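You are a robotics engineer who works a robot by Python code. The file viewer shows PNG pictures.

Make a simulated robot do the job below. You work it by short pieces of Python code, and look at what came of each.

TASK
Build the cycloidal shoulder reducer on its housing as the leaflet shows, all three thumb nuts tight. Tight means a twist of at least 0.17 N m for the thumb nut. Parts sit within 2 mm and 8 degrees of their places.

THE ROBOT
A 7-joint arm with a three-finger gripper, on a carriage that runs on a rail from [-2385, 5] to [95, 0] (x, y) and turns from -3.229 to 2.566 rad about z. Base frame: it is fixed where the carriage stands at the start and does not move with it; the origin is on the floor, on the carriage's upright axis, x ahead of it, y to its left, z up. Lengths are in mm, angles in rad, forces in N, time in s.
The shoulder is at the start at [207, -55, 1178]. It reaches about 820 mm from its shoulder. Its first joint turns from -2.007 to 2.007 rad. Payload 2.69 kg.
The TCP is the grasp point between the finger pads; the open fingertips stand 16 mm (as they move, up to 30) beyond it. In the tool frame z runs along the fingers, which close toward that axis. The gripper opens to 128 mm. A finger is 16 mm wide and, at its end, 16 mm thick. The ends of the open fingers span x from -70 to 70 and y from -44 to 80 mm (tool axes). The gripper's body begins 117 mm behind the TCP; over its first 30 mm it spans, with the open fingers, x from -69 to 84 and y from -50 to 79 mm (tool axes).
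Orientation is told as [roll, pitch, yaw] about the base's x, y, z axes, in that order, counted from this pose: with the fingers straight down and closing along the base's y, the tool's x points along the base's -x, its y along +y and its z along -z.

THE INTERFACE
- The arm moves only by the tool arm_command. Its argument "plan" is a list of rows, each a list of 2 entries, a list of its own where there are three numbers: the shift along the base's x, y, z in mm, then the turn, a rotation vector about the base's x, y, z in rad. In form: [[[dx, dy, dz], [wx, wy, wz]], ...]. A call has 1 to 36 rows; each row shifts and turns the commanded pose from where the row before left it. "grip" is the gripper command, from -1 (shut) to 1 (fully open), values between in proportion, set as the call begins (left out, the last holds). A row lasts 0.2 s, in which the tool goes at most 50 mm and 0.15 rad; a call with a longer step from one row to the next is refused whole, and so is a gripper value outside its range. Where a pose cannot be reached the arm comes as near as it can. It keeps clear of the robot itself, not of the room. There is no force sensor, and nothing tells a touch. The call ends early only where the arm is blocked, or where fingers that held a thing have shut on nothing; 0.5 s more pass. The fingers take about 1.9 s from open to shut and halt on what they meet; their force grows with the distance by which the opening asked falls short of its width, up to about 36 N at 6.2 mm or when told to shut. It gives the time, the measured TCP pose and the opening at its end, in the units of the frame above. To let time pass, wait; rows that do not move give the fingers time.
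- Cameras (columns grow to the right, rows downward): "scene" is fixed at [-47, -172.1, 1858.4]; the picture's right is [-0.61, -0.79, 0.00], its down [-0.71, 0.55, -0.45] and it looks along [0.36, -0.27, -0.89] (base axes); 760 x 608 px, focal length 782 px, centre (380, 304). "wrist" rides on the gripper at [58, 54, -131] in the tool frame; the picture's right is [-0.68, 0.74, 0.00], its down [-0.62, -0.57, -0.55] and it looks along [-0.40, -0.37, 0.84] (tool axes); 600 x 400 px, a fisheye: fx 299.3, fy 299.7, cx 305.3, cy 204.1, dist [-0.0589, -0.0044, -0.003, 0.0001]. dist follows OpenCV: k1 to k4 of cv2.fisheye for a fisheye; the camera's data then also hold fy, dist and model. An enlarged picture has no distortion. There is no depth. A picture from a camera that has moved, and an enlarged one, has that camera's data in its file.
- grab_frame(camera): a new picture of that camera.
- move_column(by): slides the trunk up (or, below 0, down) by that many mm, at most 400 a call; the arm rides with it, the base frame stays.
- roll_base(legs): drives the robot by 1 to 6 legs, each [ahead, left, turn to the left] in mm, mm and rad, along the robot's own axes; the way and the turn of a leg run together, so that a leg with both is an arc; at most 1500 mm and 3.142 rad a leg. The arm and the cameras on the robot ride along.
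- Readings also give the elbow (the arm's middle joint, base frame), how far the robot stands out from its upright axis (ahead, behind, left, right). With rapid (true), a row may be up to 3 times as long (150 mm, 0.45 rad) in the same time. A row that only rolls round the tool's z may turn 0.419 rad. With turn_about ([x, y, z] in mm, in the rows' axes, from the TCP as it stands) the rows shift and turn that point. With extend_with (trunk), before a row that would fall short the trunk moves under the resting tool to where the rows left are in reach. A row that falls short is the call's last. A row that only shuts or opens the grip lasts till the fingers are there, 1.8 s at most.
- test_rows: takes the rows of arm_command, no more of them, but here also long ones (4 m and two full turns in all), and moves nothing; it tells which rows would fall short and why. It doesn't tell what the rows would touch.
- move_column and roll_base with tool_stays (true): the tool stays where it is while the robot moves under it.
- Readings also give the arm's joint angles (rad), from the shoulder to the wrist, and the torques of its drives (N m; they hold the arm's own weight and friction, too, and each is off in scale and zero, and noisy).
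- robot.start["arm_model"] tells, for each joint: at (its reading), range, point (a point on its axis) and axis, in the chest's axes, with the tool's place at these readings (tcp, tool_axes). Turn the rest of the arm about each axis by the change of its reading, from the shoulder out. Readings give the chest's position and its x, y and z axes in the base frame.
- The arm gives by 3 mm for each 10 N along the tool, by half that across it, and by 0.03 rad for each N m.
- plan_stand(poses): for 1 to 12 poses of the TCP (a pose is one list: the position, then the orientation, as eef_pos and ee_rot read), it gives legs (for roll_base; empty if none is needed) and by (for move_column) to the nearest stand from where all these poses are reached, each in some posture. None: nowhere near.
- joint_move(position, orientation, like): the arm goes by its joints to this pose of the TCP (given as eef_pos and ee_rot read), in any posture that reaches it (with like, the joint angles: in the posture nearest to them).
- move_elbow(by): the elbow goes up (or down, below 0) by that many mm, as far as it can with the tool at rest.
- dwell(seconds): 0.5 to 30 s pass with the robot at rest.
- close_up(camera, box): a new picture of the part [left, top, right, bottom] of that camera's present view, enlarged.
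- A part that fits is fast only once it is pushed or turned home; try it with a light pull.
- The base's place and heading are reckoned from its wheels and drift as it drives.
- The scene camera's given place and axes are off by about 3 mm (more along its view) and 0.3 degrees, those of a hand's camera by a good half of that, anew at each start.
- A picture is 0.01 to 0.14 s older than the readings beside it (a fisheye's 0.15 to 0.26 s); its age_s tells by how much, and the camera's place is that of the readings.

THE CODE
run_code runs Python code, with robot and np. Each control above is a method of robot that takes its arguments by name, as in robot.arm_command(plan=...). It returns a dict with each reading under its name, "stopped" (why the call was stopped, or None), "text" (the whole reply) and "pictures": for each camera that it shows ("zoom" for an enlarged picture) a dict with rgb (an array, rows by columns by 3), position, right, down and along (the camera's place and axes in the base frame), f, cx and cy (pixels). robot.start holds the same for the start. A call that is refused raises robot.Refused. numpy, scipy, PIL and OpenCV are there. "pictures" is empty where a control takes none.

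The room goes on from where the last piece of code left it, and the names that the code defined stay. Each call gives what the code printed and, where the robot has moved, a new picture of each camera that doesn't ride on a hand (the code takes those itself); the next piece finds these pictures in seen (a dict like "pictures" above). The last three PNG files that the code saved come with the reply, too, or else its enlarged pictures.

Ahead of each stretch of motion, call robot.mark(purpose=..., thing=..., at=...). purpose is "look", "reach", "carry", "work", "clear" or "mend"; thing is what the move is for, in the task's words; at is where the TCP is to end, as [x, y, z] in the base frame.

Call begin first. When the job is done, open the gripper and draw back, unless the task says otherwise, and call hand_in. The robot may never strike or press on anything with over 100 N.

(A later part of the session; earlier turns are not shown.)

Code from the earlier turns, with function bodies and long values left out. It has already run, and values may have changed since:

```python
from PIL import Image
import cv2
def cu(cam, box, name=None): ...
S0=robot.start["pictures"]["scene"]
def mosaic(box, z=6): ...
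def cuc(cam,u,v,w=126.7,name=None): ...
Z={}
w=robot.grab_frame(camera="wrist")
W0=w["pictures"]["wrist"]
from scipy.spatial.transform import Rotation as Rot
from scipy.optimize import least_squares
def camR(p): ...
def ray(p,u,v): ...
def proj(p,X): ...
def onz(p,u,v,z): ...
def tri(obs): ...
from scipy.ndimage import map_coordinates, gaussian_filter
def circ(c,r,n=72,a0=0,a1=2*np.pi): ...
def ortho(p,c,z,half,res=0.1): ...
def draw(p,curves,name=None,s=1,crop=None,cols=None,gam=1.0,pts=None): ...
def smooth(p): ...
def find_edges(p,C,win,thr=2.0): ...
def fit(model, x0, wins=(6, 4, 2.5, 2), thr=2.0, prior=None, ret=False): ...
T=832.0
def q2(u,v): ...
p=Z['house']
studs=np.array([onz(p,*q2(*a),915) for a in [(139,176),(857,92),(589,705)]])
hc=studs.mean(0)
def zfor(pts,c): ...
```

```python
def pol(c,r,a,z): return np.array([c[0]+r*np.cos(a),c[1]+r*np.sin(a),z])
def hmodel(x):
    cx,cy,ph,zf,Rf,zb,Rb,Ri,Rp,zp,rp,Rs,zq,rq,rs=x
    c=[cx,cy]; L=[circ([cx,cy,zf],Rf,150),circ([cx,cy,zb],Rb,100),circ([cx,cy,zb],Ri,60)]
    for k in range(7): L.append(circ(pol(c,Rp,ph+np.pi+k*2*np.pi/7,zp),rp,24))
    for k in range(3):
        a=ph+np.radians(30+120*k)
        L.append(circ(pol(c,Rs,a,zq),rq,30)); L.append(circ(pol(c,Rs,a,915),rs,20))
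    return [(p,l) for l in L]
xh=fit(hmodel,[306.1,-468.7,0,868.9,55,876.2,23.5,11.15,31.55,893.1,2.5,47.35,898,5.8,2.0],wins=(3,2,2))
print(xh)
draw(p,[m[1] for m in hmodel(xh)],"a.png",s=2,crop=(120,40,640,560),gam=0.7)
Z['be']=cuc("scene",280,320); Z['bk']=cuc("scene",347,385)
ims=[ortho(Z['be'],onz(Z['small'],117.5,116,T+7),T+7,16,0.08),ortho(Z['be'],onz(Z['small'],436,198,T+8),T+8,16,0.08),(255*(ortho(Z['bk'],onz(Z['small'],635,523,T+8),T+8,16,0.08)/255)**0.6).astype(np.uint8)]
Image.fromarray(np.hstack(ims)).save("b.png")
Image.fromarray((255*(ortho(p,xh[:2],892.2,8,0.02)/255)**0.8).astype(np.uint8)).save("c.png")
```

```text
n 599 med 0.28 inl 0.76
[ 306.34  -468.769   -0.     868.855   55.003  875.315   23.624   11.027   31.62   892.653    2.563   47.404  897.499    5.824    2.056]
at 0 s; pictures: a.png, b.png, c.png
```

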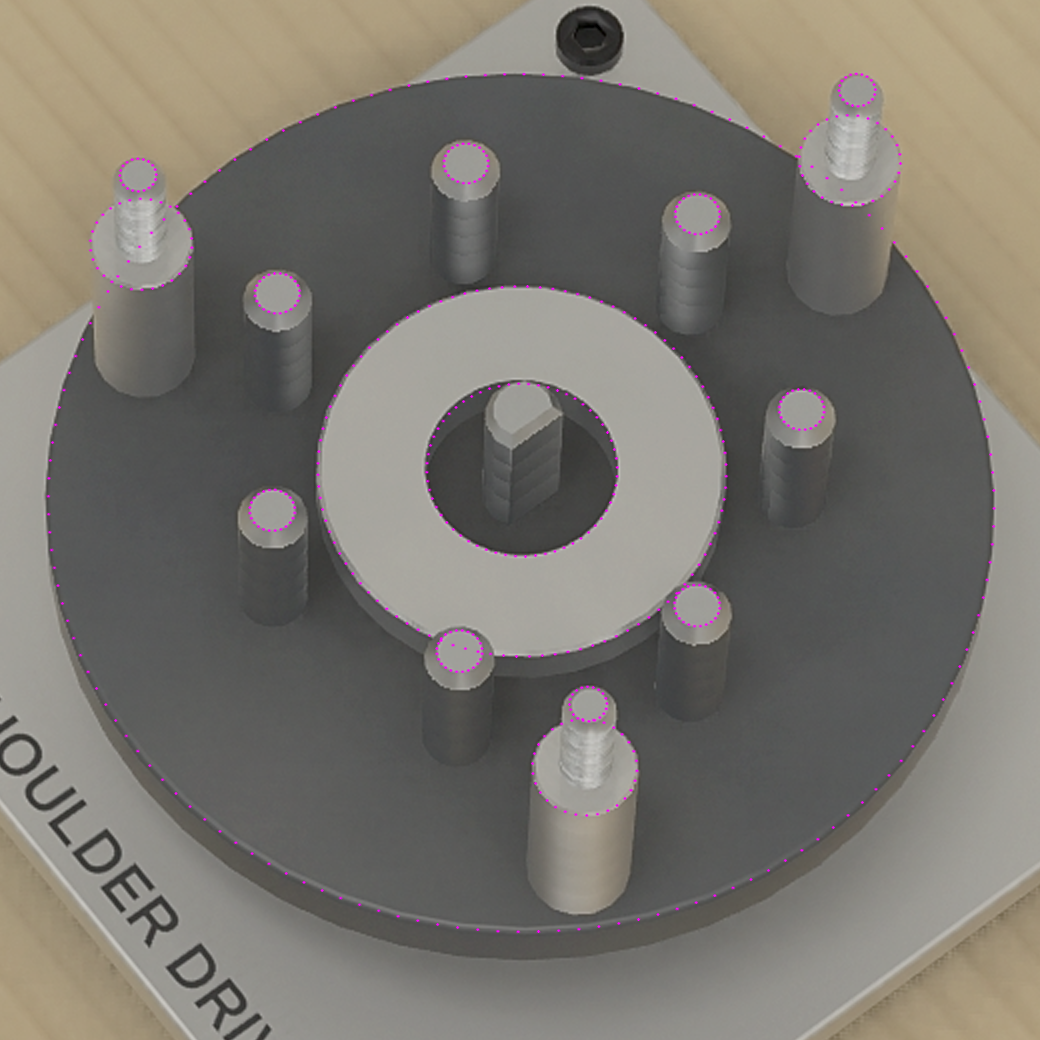

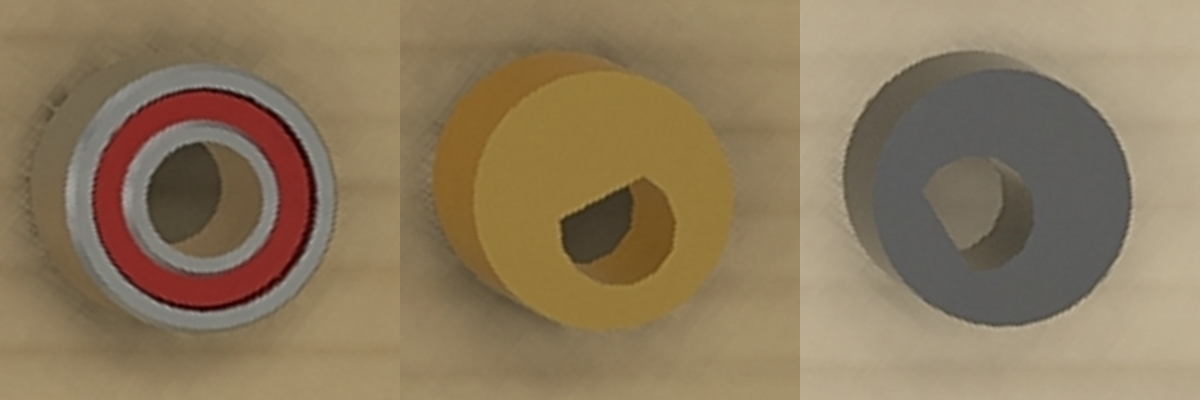

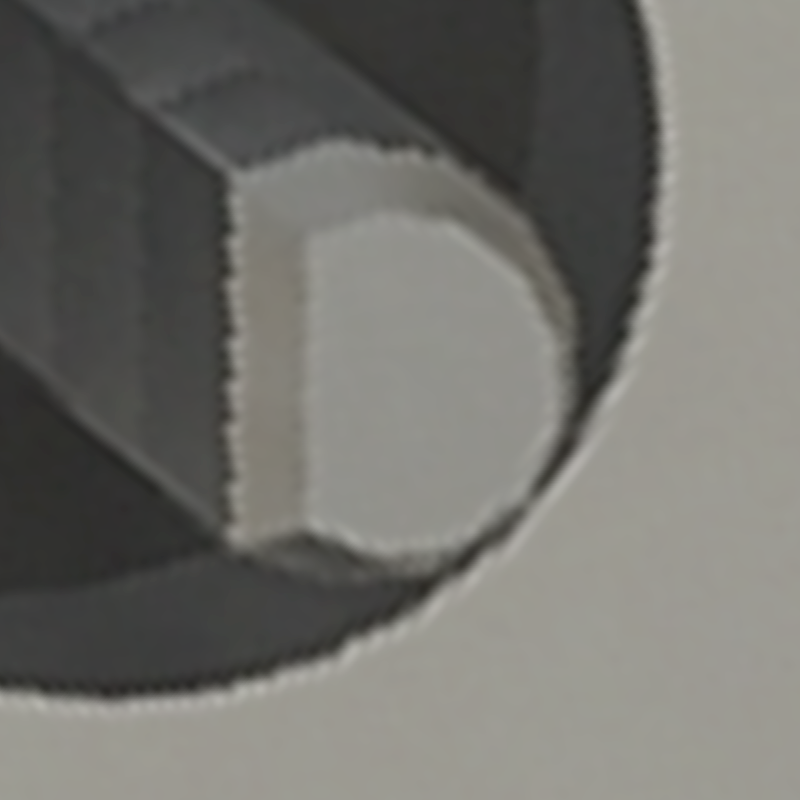

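```python
def seg(a,b,n=12): return np.linspace(a,b,n)
def cam_curves(c,ang,e,R=10.3,rh=4.75,fl=2.75):
    # ang: direction of the flat's outward normal ; hole centre = c + e*dir
    h=pol(c,e,ang,c[2]); al=np.arccos(fl/rh)
    return [circ(c,R,60),circ(h,rh,24,ang+al+0.15,ang+2*np.pi-al-0.05),seg(pol(h,rh,ang-al,c[2]),pol(h,rh,ang+al,c[2]),16)[2:-2]]
def nearside(p,c,r,z,n=24,w=1.2):
    a=np.arctan2(p['position'][1]-c[1],p['position'][0]-c[0]); return circ([c[0],c[1],z],r,n,a-w,a+w)
def cyclo(c,ang,cl=0.3,R=31.6,e=2.5,rp=4.0,n=180):
    # valley at ang
    t=np.linspace(0,2*np.pi,n,endpoint=False)
    z=R*np.exp(1j*t)-e*np.exp(7j*t); dz=1j*R*np.exp(1j*t)-7j*e*np.exp(7j*t)
    z=(z+(rp+cl)*1j*dz/abs(dz))*np.exp(1j*ang)
    return np.c_[c[0]+z.real,c[1]+z.imag,np.full(n,c[2])]
def disc_curves(c,ang,off,Rc=10.6,Rh=18,rh=5,cl=0.3,e=2.5):
    # ang: hole direction; valley at ang+off
    return [cyclo(c,ang+off,cl,e=e),circ(c,Rc,50)]+[circ(pol(c,Rh,ang+k*np.pi/3,c[2]),rh,30) for k in range(6)]
P={}
c=onz(Z['small'],436,198,T+8)
m=lambda x:[(Z['be'],l) for l in cam_curves([x[0],x[1],T+8],x[2],x[3],x[4],x[5],x[6])+[nearside(Z['be'],x,x[4],x[7])]]
P['brass']=x=fit(m,[c[0]+.3,c[1],np.radians(118),-2.5,10.4,4.7,2.7,T],wins=(3,2,2));print('brass',x,np.degrees(x[2]))
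i1=draw(Z['be'],[a[1] for a in m(x)],s=4,crop=(510,290,620,400))
c=onz(Z['small'],635,523,T+8)
m=lambda x:[(Z['bk'],l) for l in cam_curves([x[0],x[1],T+8],x[2],x[3],x[4],x[5],x[6])+[nearside(Z['be'],x,x[4],x[7])]]
P['black']=x=fit(m,[c[0]+.2,c[1],np.radians(208),2.5,10.3,4.7,2.7,T],wins=(3,2,2));print('black',x,np.degrees(x[2]))
i2=draw(Z['bk'],[a[1] for a in m(x)],s=4,crop=(325,255,435,365),gam=0.6)
c=onz(Z['small'],117.5,116,T+7)
m=lambda x:[(Z['be'],circ([x[0],x[1],T+7],r,50)) for r in x[2:]]
P['bear']=x=fit(m,[c[0],c[1],4.6,6.2,8.7,10.8],wins=(2,2));print('bear',x)
i3=draw(Z['be'],[a[1] for a in m(x)],s=4,crop=(155,195,265,305))
Image.fromarray(np.hstack([i1,i2,i3])).save("a.png")
ims=[]
for k,pk,cu_,hu,off in [('blue','bl',(378,296),(443,310),np.pi/6),('orange','or',(199,249),(274,263),0)]:
    c=onz(Z[pk],*cu_,T+8);h=onz(Z[pk],*hu,T+8)
    m=lambda x:[(Z[pk],l) for l in disc_curves([x[0],x[1],T+8],x[2],off,*x[3:])]
    P[k]=x=fit(m,[c[0],c[1],np.arctan2(*(h-c)[1::-1]),10.6,np.linalg.norm(h-c),5,0.3,2.5]);print(k,x,np.degrees(x[2]))
    ims.append(draw(Z[pk],[a[1] for a in m(x)],s=2,crop=(cu_[0]-140,cu_[1]-140,cu_[0]+140,cu_[1]+140)))
Image.fromarray(np.hstack(ims)).save("b.png")
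```

```text
n 120 med 0.06 inl 0.99
brass [ 392.149 -383.596    2.06    -2.509   10.347    4.575    2.719  832.286] 118.02338015740773
  n 120 med 0.06 inl 0.99
black [ 286.421 -370.692    3.694    2.411   10.342    4.576    2.774  832.298] 211.65637149669573
  n 183 med 0.38 inl 0.67
bear [ 464.058 -330.107    4.409    6.218    8.931   10.649]
  n 410 med 0.18 inl 1.0
blue [ 550.253 -551.863   -2.482   10.51    17.677    4.789    0.415    2.4  ] -142.20558207462113
  n 410 med 0.09 inl 0.98
orange [ 180.691 -531.359   -2.425   10.502   17.617    4.813    0.482    2.393] -138.94095095177704
at 0 s; pictures: a.png, b.png
```

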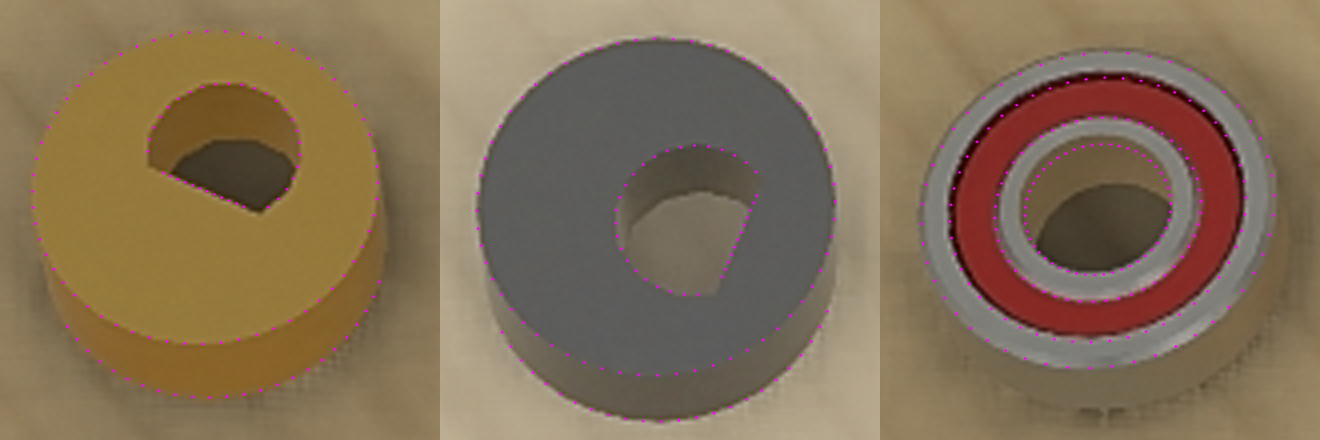

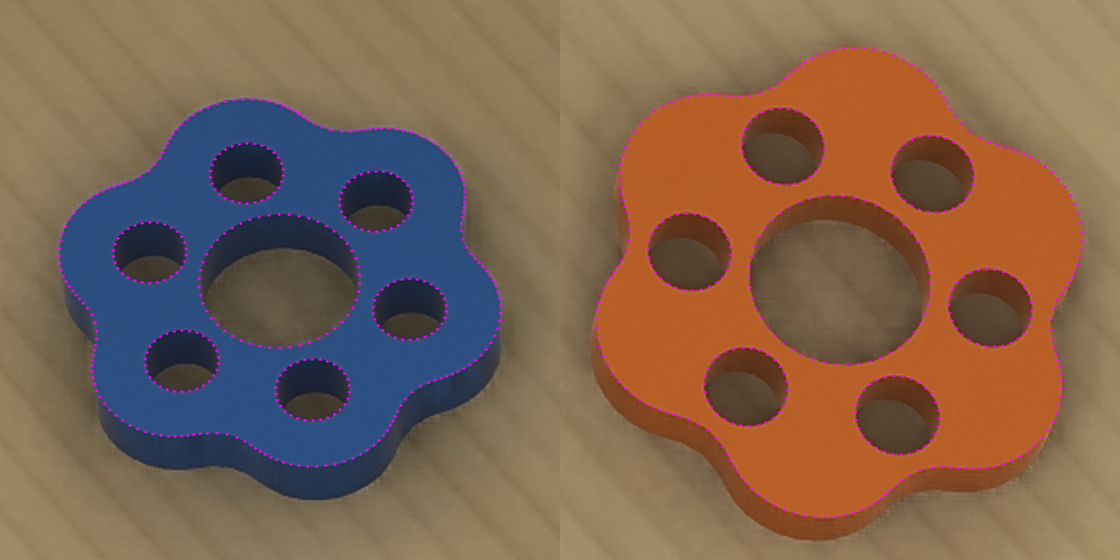

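```python
p=Z['gr']
hs=np.array([onz(p,*a,T+5) for a in [(203,251),(528,136),(509,485)]]);c=hs.mean(0)
a0=np.arctan2(*(hs[0]-c)[1::-1])
def cover_curves(c,ang,zb,Rs=47.4,rh=3.3,Rb=14,Ri=9.5):
    return [circ(pol(c,Rs,ang+k*2*np.pi/3,c[2]),rh,30) for k in range(3)]+[circ([c[0],c[1],zb],Rb,60),circ([c[0],c[1],zb],Ri,60)]
m=lambda x:[(p,l) for l in cover_curves([x[0],x[1],T+5],*x[2:])]
P['cover']=x=fit(m,[c[0],c[1],a0,T+17,47.4,3.3,14.2,9.5]);print('cover',x,np.degrees(x[2]))
draw(p,[a[1] for a in m(x)],"a.png")
p=Z['fl']; c=onz(p,442,126,878.7)
m=lambda x:[(p,circ([x[0],x[1],878.7],x[2],40)),(p,circ([x[0],x[1],x[3]],x[4],80))]
P['fl']=x=fit(m,[c[0],c[1],7.5,852,24]);print('fl',x)
cv=[a[1] for a in m(x)]
for k,pk,uv in [('n1','fl',(161,292)),('n2','fl',(600,542)),('n3','or',(587,340))]:
    c=onz(Z[pk],*uv,T+13)
    m=lambda x:[(Z[pk],circ([x[0],x[1],T+13],x[2],30)),(Z[pk],circ([x[0],x[1],T+13],x[3],50))]
    P[k]=x=fit(m,[c[0],c[1],3.3,11.3],wins=(3,2));print(k,x)
    if pk=='fl': cv+=[a[1] for a in m(x)]
draw(p,cv,"b.png")
Z['w_fl']=cu("wrist",[35,5,85,55],"c.png")
print({a:v for a,v in Z['w_fl'].items() if a!='rgb'})
poses=[[x_,y_,862,0,0,0] for x_,y_ in [P[k][:2] for k in P]]+[[306,-469,900,0,0,0]]
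print(robot.plan_stand(poses=[list(map(float,q)) for q in poses]))
```

```text
n 188 med 0.18 inl 0.88
cover [  23.241 -592.097    0.728  848.8     47.16     3.231   13.865    9.146] 41.69796989137569
  n 120 med 0.24 inl 0.93
fl [  86.498 -435.879    7.344  847.69    23.416]
  n 80 med 0.07 inl 1.0
n1 [ 100.609 -372.874    3.286   10.864]
  n 80 med 0.06 inl 0.99
n2 [   3.167 -412.898    3.276   10.86 ]
  n 80 med 0.07 inl 0.97
n3 [ 108.483 -585.385    3.278   10.848]
{'position': array([ 497.4, -150.5, 1245.9]), 'right': array([ 0.676,  0.737, -0.001]), 'down': array([ 0.616, -0.565,  0.549]), 'along': array([ 0.404, -0.372, -0.836]), 'f': 437.1, 'cx': 937.3, 'cy': 937.3, 'age_s': 0.172}
{'stopped': None, 'text': 'legs: [[76.9, -0.2, 0.0], [0.0, 0.0, -0.524]]\nby: 0.0', 'legs': [[76.9, -0.2, 0.0], [0.0, 0.0, -0.524]], 'by': 0.0, 'pictures': {}}
at 0 s; pictures: scene, a.png, b.png, c.png
```

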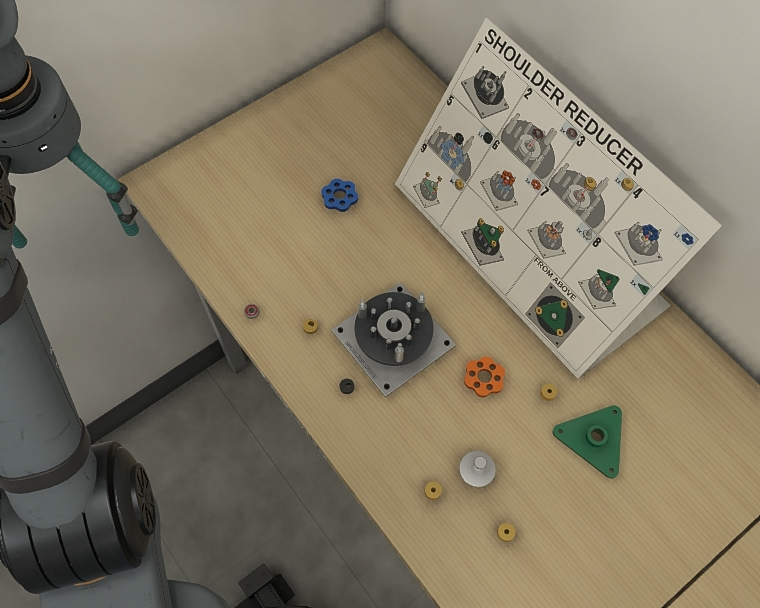

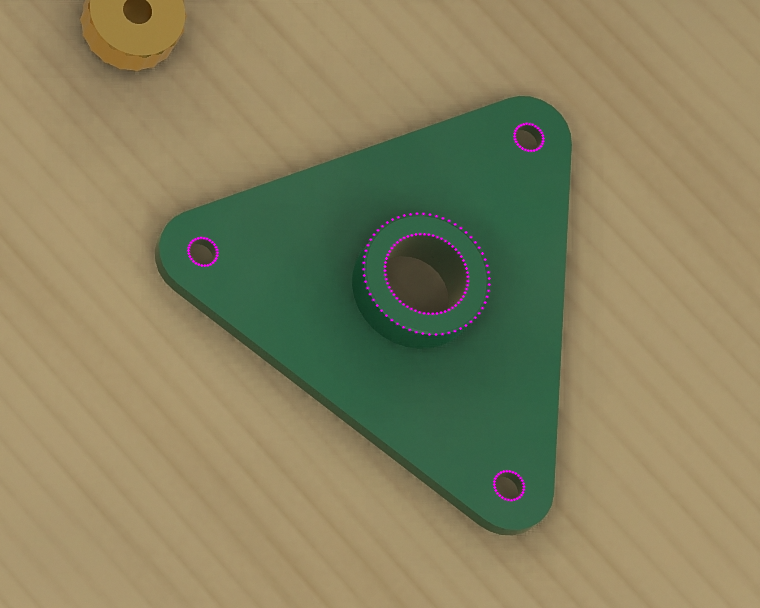

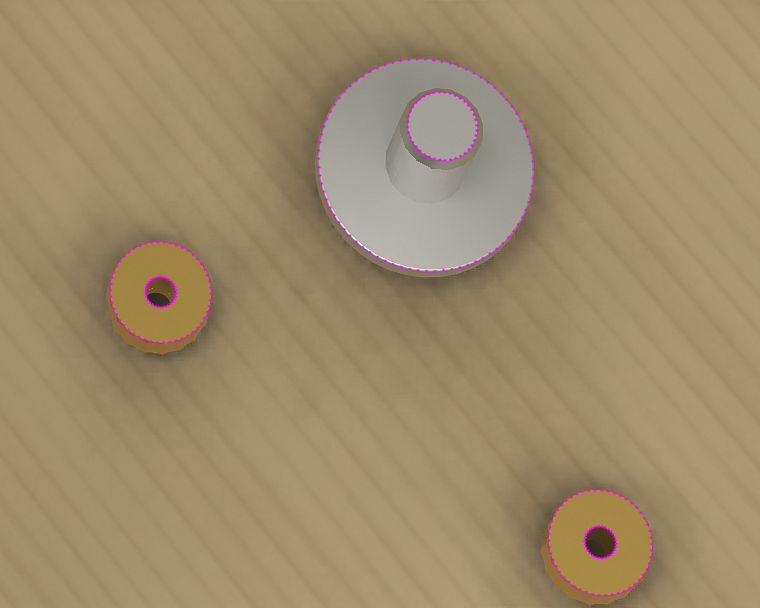

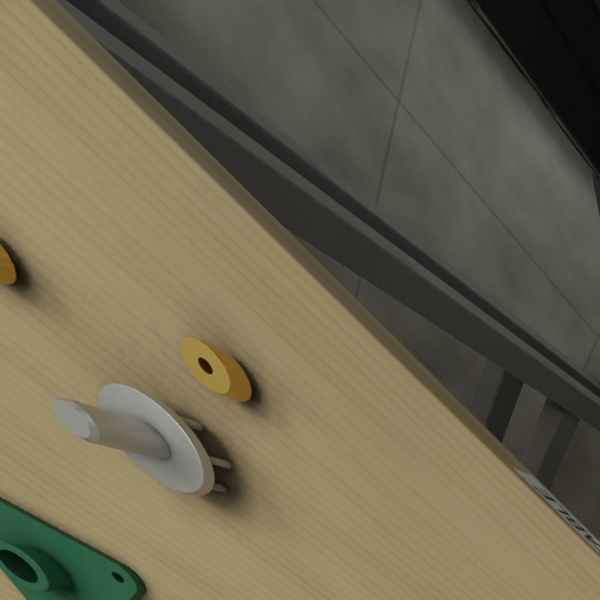

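```python
R0=np.diag([-1.,1,-1])
def Rtool(rot): return Rot.from_euler('xyz',rot).as_matrix()@R0
st=robot.start
def tool2base(st,X): return np.array(st['eef_pos'])+np.atleast_2d(X)@Rtool(st['ee_rot']).T
Rt=Rtool(st['ee_rot']); print('cam in tool',Rt.T@(W0['position']-st['eef_pos']),'\n',Rt.T@camR(W0))
cv=[tool2base(st,circ(pol([0,0],72,np.radians(a),16),8,40)) for a in (90,210,330)]
ims=[]
for u,v in [(326,280),(412,100),(176,155)]:
    p=cu("wrist",[u-27,v-27,u+27,v+27]); ims.append(draw(p,cv,gam=0.7))
Image.fromarray(np.hstack(ims)).save("a.png")
p=cuc("scene",125,215); draw(p,cv,"b.png",s=3,crop=(280,180,480,460),gam=0.7)
print(w.keys())
```

```text
cam in tool [  58.654   53.411 -130.053] 
 [[-0.676 -0.616 -0.404]
 [ 0.737 -0.565 -0.371]
 [ 0.    -0.549  0.836]]
dict_keys(['stopped', 'text', 'taken', 'pictures'])
at 0 s; pictures: a.png, b.png
```

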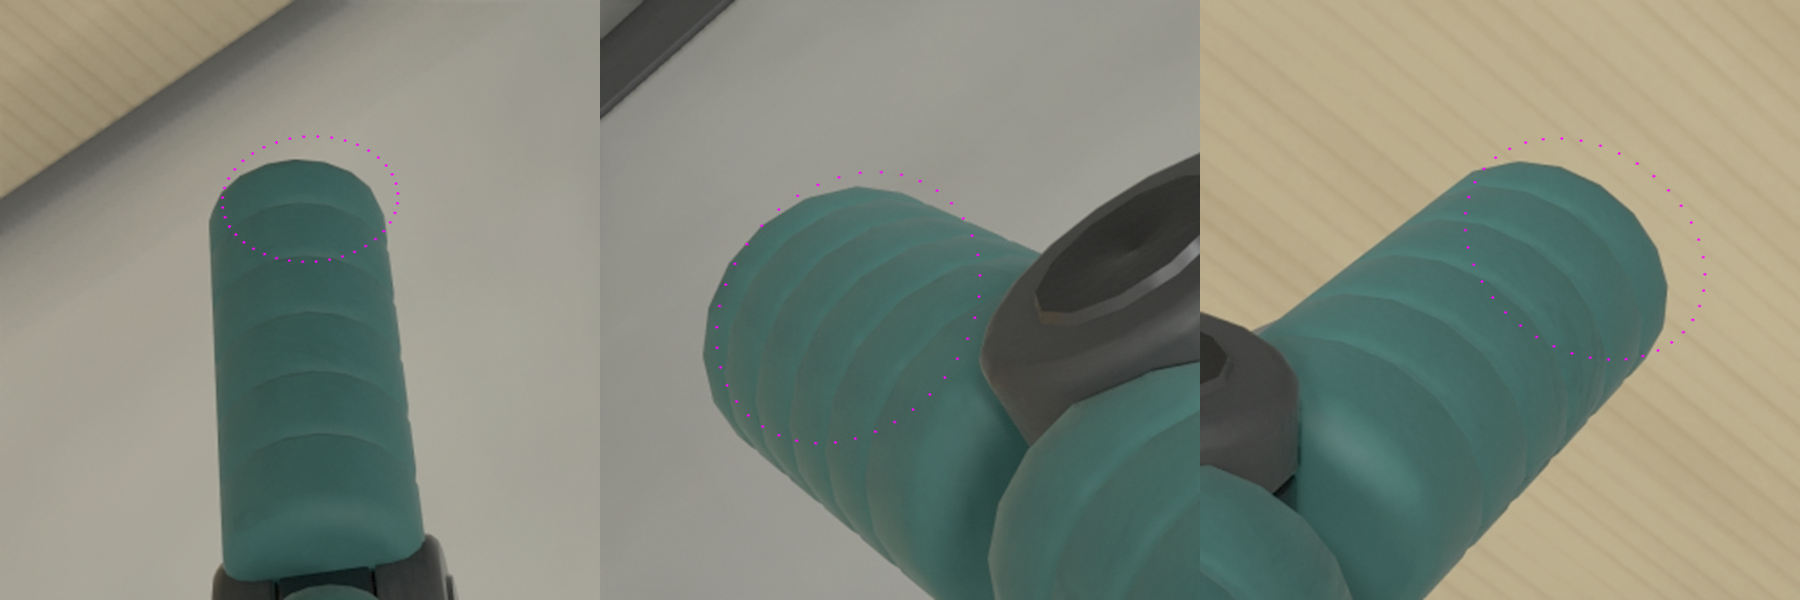

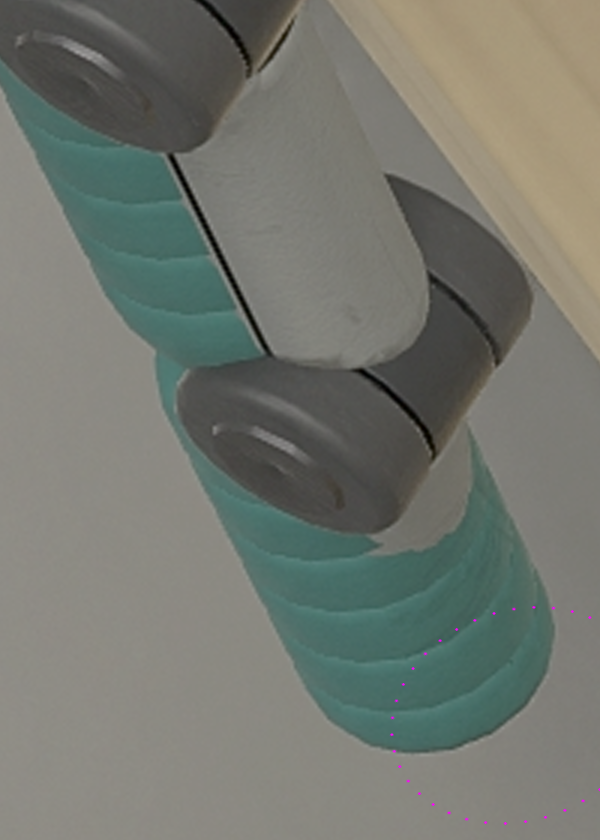

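```python
b1=onz(S0,395,184,T);b2=onz(S0,578,378,T)
for z in (1000,1030,1060,1090): print(z,onz(S0,486,17,z),onz(S0,722,226,z))
print(b1,b2)
print('table edge',onz(S0,120,178,T),onz(S0,440,607,T))
```

```text
1000 [ 580.166 -856.138 1000.   ] [ 114.324 -854.007 1000.   ]
1030 [ 558.247 -832.232 1030.   ] [ 108.686 -830.175 1030.   ]
1060 [ 536.328 -808.326 1060.   ] [ 103.048 -806.343 1060.   ]
1090 [ 514.41  -784.419 1090.   ] [  97.41  -782.512 1090.   ]
[ 516.058 -635.597  832.   ] [ 100.201 -635.529  832.   ]
table edge [ 793.103 -294.754  832.   ] [ -13.736 -290.72   832.   ]
at 0 s; pictures: none, as the robot has not moved
```

```python
robot.mark(purpose="reach",thing="bearing",at=[464,-330,890])
st=robot.roll_base(legs=[[88,0,0],[0,0,-0.45]])
print(st['text'])
```

```text
time_s: 2.5
eef_pos: [498.2, -426.5, 1116.4]
ee_rot: [0.002, 0.002, -0.453]
grip_width: 128.2
joint angles: [0.361, 0.044, 0.419, 1.518, -0.407, 1.426, -0.812]
joint torques: [0.61, -0.38, -7.21, -5.78, -0.18, -0.16, 0.37]
elbow: [347.8, -254.0, 1447.8]
trunk travel left (down, up): [-815.0, 175.0]
robot x, y, heading: [89.1, -2.7, -0.452]
stands out: [636.0, 2468.0, 228.0, 1280.0]
chest position: [88.2, 0.7, 1197.9]
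chest axes: [[0.899, -0.438, 0.0001], [0.438, 0.899, -0.0003], [0.0001, 0.0003, 1.0]]
at 3 s; pictures: scene
```

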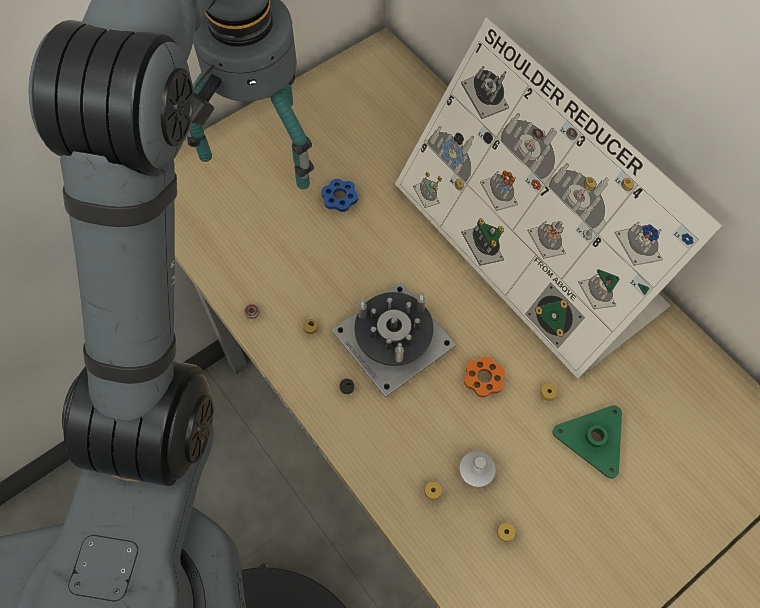

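```python
D=np.radians
cmd={'p':np.array(st['eef_pos'],float),'R':Rot.from_euler('z',st['ee_rot'][2])}
LOG=[]
def Ryaw(deg): return Rot.from_euler('z',D(deg))
def test(pts):
    p=cmd['p'];R=cmd['R'];rows=[]
    for q,y in pts:
        q=np.array(q,float);rows.append([list(q-p),list((Ryaw(y)*R.inv()).as_rotvec())]);p=q;R=Ryaw(y)
    print(robot.test_rows(plan=[[list(map(float,a)),list(map(float,b))] for a,b in rows])['text'])
pts=[]
for k in ['bear','brass','blue','black','orange','fl','cover','n1','n2']:
    pts+=[([*P[k][:2],862],-124),([306,-469,930],-124)]
test(pts[:10]);test(pts[8:])
V=[]
def wz(X,r,name=None):
    # wrist close-up round base point X with radius r mm
    uv=proj(Wl,np.array(X,float))[0]; d=np.linalg.norm(Wl['position']-X); h=max(r/d*300,12)
    return cu("wrist",[float(max(0,uv[0]-h)),float(max(0,uv[1]-h)),float(min(600,uv[0]+h)),float(min(400,uv[1]+h))],name)
def sz(X,w=126.7,name=None):
    uv=proj(S0,np.array(X,float))[0]; return cuc("scene",float(uv[0]),float(uv[1]),w,name)
def grabw(name=None):
    global Wl
    Wl=robot.grab_frame(camera="wrist")["pictures"]["wrist"]
    if name: Image.fromarray(Wl['rgb']).save(name)
    return Wl
grabw("a.png")
HC=xh[:2].copy()
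v={'st':st,'W':Wl,'house':wz([*HC,880],65,"b.png"),'brass':wz([*P['brass'][:2],840],30),'bear':wz([*P['bear'][:2],840],30),'blue':wz([*P['blue'][:2],840],45)}
V.append(v)
def part_curves(k,Tz=T):
    x=P[k]
    if k=='brass' or k=='black': return cam_curves([x[0],x[1],T+8],*x[2:7])
    if k=='bear': return [circ([x[0],x[1],T+7],r,50) for r in (6.2,8.9)]
    if k=='blue': return disc_curves([x[0],x[1],T+8],x[2],np.pi/6,*x[3:])
    if k=='orange': return disc_curves([x[0],x[1],T+8],x[2],0,*x[3:])
HCURV=[m[1] for m in hmodel(xh)]
Image.fromarray(np.vstack([np.hstack([draw(v['house'],HCURV),draw(v['brass'],part_curves('brass'))]),np.hstack([draw(v['bear'],part_curves('bear')),draw(v['blue'],part_curves('blue'))])])).save("b.png")
Rt=Rtool(st['ee_rot']); print('cam in tool',Rt.T@(Wl['position']-st['eef_pos']),'\n',Rt.T@camR(Wl))
```

```text
every row is in reach
every row is in reach
cam in tool [  58.762   54.416 -129.074] 
 [[-0.677 -0.614 -0.407]
 [ 0.736 -0.565 -0.372]
 [-0.002 -0.551  0.835]]
at 3 s; pictures: scene, a.png, b.png
```

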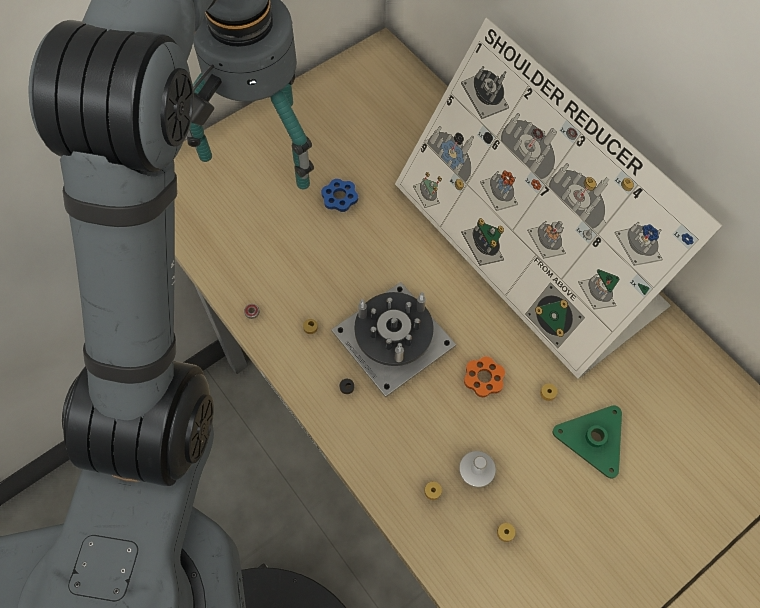

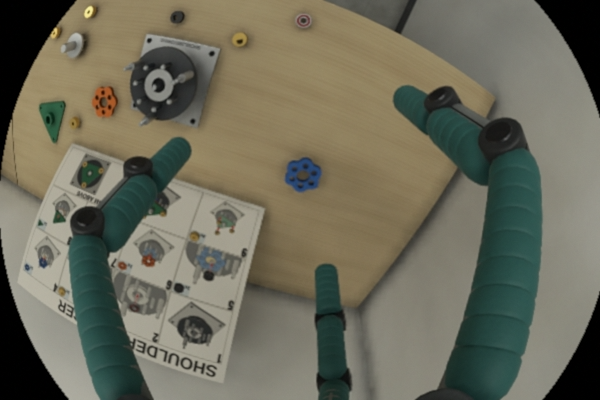

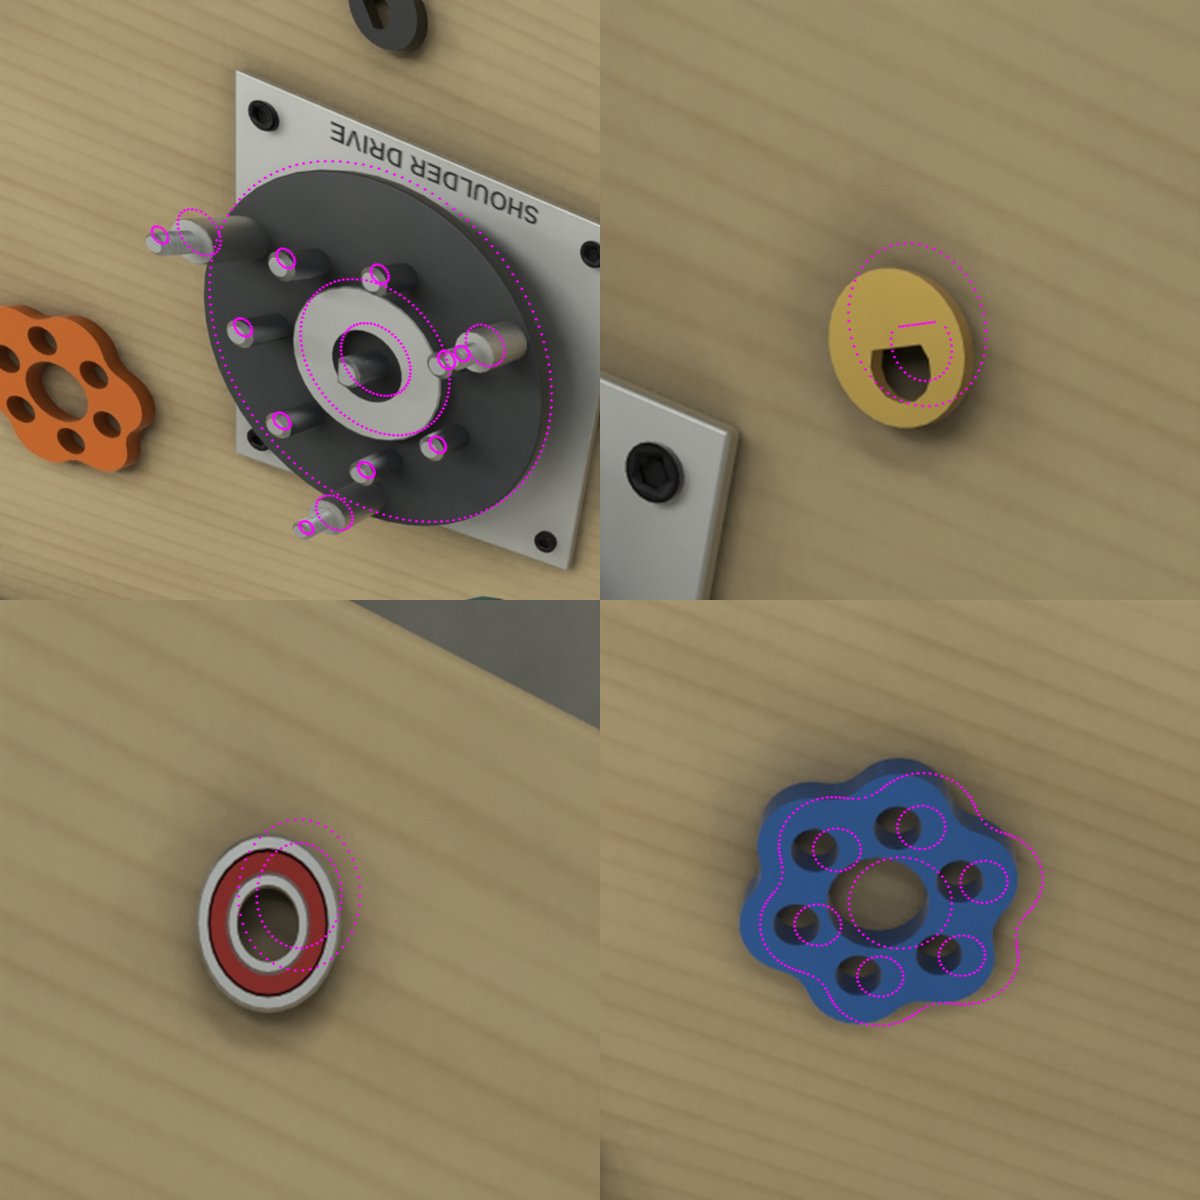

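```python
cmd['yaw']=np.degrees(st['ee_rot'][2])
def G(wd): return float(np.clip(wd/64-1,-1,1))
def path(pts,rad=25):
    pts=[np.array(q,float) for q in pts]; out=[pts[0]]
    for a,b,c in zip(pts,pts[1:],pts[2:]):
        l1=np.linalg.norm(b-a);l2=np.linalg.norm(c-b)
        r1=min(rad,l1*0.5);r2=min(rad,l2*0.5)
        A=b+(a-b)*r1/(l1+1e-9);C=b+(c-b)*r2/(l2+1e-9)
        out+=[(1-t)**2*A+2*t*(1-t)*b+t*t*C for t in np.linspace(0,1,12)]
    out.append(pts[-1]); return np.array(out)
def mkrows(pts,yaw=None,v=42,n=None,rad=25,yr=(0,1),tilt=None):
    pts=np.atleast_2d(np.array(pts,float))
    Pth=path([cmd['p'],*pts],rad); s=np.r_[0,np.cumsum(np.linalg.norm(np.diff(Pth,axis=0),axis=1))]; L=s[-1]
    dy=0 if yaw is None else D(yaw-cmd['yaw'])
    N=n or 1
    while True:
        wgt=np.minimum(np.minimum(np.arange(N)+0.7,np.arange(N)[::-1]+0.5),2.5)
        f=np.r_[0,np.cumsum(wgt)]/wgt.sum()
        Q=np.c_[[np.interp(f*L,s,Pth[:,i]) for i in range(3)]].T if L>1e-6 else np.tile(cmd['p'],(N+1,1))
        Y=np.clip((f-yr[0])/(yr[1]-yr[0]),0,1)*dy
        if np.linalg.norm(np.diff(Q,axis=0),axis=1).max()<=v and np.abs(np.diff(Y)).max()<=0.145: break
        N+=1
    t=np.zeros(2) if tilt is None else np.array(tilt)
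    return [[list(map(float,a)),[float(t[0]*df),float(t[1]*df),float(b)]] for a,b,df in zip(np.diff(Q,axis=0),np.diff(Y),np.diff(f))]
def send(rows,wd=None,quiet=False,**kw):
    global st
    for i in range(0,len(rows),36):
        ch=rows[i:i+36]
        if wd is not None and i==0: kw2=dict(kw,grip=G(wd))
        else: kw2=kw
        st=robot.arm_command(plan=ch,**kw2)
        cmd['p']=cmd['p']+np.sum([r[0] for r in ch],0); cmd['yaw']+=np.degrees(np.sum([r[1][2] for r in ch])); cmd['R']=Ryaw(cmd['yaw'])
        LOG.append((cmd['p'].copy(),cmd['yaw'],{k:v for k,v in st.items() if k!='pictures'}))
        if st['stopped']: print('STOPPED',st['text']); return st
    if not quiet: show()
    return st
def show():
    print('t',st['time_s'],'cmd',cmd['p'].round(2),round(cmd['yaw'],2),'meas',st['eef_pos'],st['ee_rot'][:2],round(np.degrees(st['ee_rot'][2]),2),'w',st['grip_width'],'\n   q',st['joint angles'],'tau',st['joint torques'],'chest',st['chest position'][2])
def go(pts,yaw=None,wd=None,hold=0,**kw):
    return send(mkrows(pts,yaw,**kw)+[[[0,0,0],[0,0,0]]]*hold,wd)
def grip(wd,n=1): return send([[[0,0,0],[0,0,0]]]*n,wd)
robot.mark(purpose="reach",thing="bearing",at=[462,-331,885])
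go([[462,-331,940],[462,-331,885]],yaw=-124.3,wd=38,rad=60)
print(st['text'],st['pictures'].keys())
grabw("a.png")
v={'st':st,'W':Wl,'house':wz([*HC,880],65),'brass':wz([*P['brass'][:2],840],30),'bear':wz([462,-331,848],42,"b.png"),'S':sz([462,-331,860],name="c.png")}
V.append(v)
```

```text
t 6.0 cmd [ 462. -331.  885.] -124.3 meas [462.0, -332.5, 885.0] [-0.004, 0.002] -124.33 w 37.6 
   q [-0.061, 0.56, 0.744, 2.19, -0.059, 0.244, 1.152] tau [1.24, -0.74, -6.8, -1.94, 0.05, -0.07, 0.31] chest 1197.9
time_s: 6.0
eef_pos: [462.0, -332.5, 885.0]
ee_rot: [-0.004, 0.002, -2.17]
grip_width: 37.6
joint angles: [-0.061, 0.56, 0.744, 2.19, -0.059, 0.244, 1.152]
joint torques: [1.24, -0.74, -6.8, -1.94, 0.05, -0.07, 0.31]
elbow: [416.9, -266.9, 1384.9]
joints allow a turn about the tool's z of: [1.92, -4.538]
trunk travel left (down, up): [-815.0, 175.0]
robot x, y, heading: [89.1, -2.7, -0.452]
stands out: [569.0, 2467.0, 227.0, 1281.0]
chest position: [88.1, 0.2, 1197.9]
chest axes: [[0.8988, -0.4384, 0.0], [0.4384, 0.8988, 0.0002], [0.0, -0.0002, 1.0]] dict_keys([])
at 6 s; pictures: scene, a.png, b.png, c.png
```

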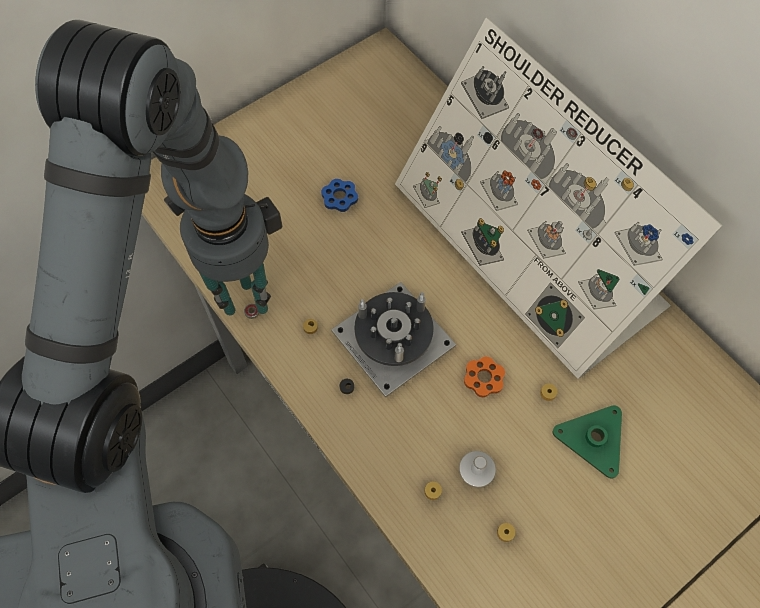

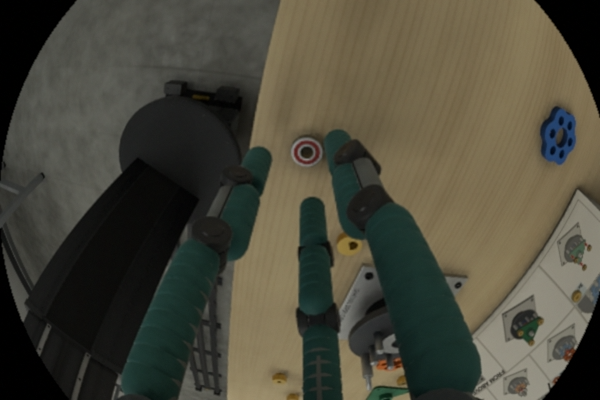

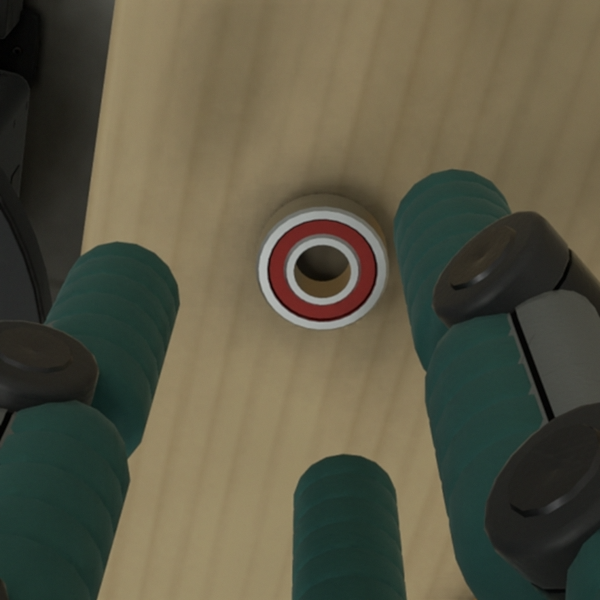

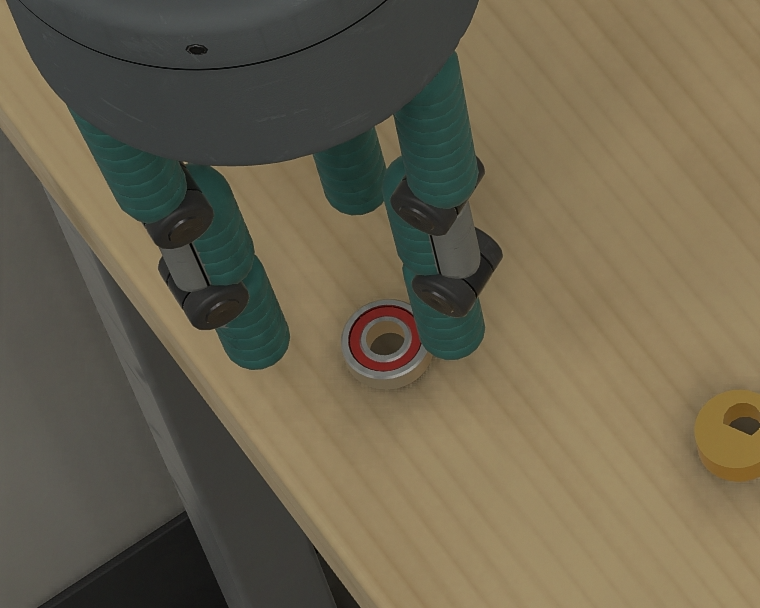

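```python
def coarse(p,curves,rng=45):
    im=smooth(p); gy,gx=np.gradient(im,axis=(0,1))
    UV=[];N=[]
    for C in curves:
        uv=proj(p,C);t=np.gradient(uv,axis=0);t/=np.linalg.norm(t,axis=1)[:,None];UV.append(uv);N.append(np.c_[t[:,1],-t[:,0]])
    UV=np.round(np.vstack(UV)).astype(int);N=np.vstack(N);H,W=im.shape[:2]
    gx=np.pad(gx,((rng,rng),(rng,rng),(0,0)));gy=np.pad(gy,((rng,rng),(rng,rng),(0,0)))
    sc=np.zeros((2*rng+1,2*rng+1))
    for (u,v_),n in zip(UV,N):
        if 0<=u<W and 0<=v_<H:
            sl=np.s_[v_:v_+2*rng+1,u:u+2*rng+1]
            sc+=np.minimum(np.linalg.norm(gx[sl]*n[0]+gy[sl]*n[1],axis=-1),8)
    i,j=np.unravel_index(sc.argmax(),sc.shape); return j-rng,i-rng
def shifted(p,du,dv):
    smooth(p);q=dict(p);q['cx']=p['cx']+du;q['cy']=p['cy']+dv;return q
def posed(p,pos,R):
    smooth(p);q=dict(p);q['position']=np.array(pos);q['right'],q['down'],q['along']=R.T;return q
def observe(p,curves,pts,rng=45,full=False):
    du,dv=coarse(p,curves,rng);q=shifted(p,du,dv);c0=np.mean(pts,0)
    tf=lambda C,x:(Rot.from_rotvec(x[3:]/100).apply(C-c0)+c0 if full else C)+x[:3]
    x=fit(lambda x:[(q,tf(C,x)) for C in curves],[0]*(6 if full else 3),wins=(3,2,2))
    return proj(q,tf(np.array(pts),x)),draw(q,[tf(C,x) for C in curves])
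V[1]['blue']=wz([*P['blue'][:2],840],45)
PTS={'bear':[[*P['bear'][:2],T+7]],'brass':[[*P['brass'][:2],T+8]],'black':[[*P['black'][:2],T+8]],'blue':[[*P['blue'][:2],T+8]],'orange':[[*P['orange'][:2],T+8]],
 'house':[pol(HC,47.4,D(30+120*k),915) for k in range(3)]+[[*HC,875.6]]}
OBS=[];ims=[]
for k in PTS:
    for i,X in enumerate(PTS[k]):
        c=camR(S0).T@(np.array(X)-S0['position']);OBS.append(('S',k,i,c/np.linalg.norm(c)))
def addobs(vi,p,k):
    uv,im=observe(p,HCURV if k=='house' else part_curves(k),PTS[k],full=(k=='house'),rng=int(min(60,p['f']*0.025)))
    ims.append(cv2.resize(im,(400,400),interpolation=cv2.INTER_AREA))
    for i,(u,v_) in enumerate(uv):
        c=np.array([(u-p['cx'])/p['f'],(v_-p['cy'])/p['f'],1]);OBS.append((vi,k,i,c/np.linalg.norm(c)))
for pk,k in [('w_house','house'),('w_house','orange'),('w_small','brass'),('w_small','bear'),('w_small','black'),('w_bl','blue')]: addobs(0,Z[pk],k)
for k in ['house','brass','bear','blue']: addobs(1,V[0][k],k)
for k in ['brass','bear','blue']: addobs(2,V[1][k],k)
addobs(1,V[0]['house'],'orange')
ims.append(cv2.resize(draw(V[1]['house'],HCURV),(400,400)))
Image.fromarray(np.vstack([np.hstack(ims[i:i+5]) for i in (0,5,10)])).save("a.png")
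Rt=Rtool(st['ee_rot']); print('cam in tool',Rt.T@(Wl['position']-st['eef_pos']),'\n',Rt.T@camR(Wl))
```

```text
n 522 med 0.39 inl 0.75
  n 396 med 0.27 inl 0.82
  n 96 med 0.1 inl 1.0
  n 100 med 0.21 inl 1.0
  n 90 med 0.07 inl 0.94
  n 410 med 0.22 inl 0.95
  n 602 med 0.28 inl 0.82
  n 96 med 0.25 inl 0.93
  n 70 med 0.28 inl 1.0
  n 410 med 0.25 inl 0.87
  n 87 med 0.24 inl 0.92
  n 93 med 0.64 inl 0.53
  n 264 med 0.25 inl 0.83
  n 351 med 0.24 inl 0.98
cam in tool [  58.594   54.216 -130.401] 
 [[-0.676 -0.616 -0.405]
 [ 0.737 -0.567 -0.369]
 [-0.002 -0.547  0.837]]
at 6 s; pictures: a.png
```

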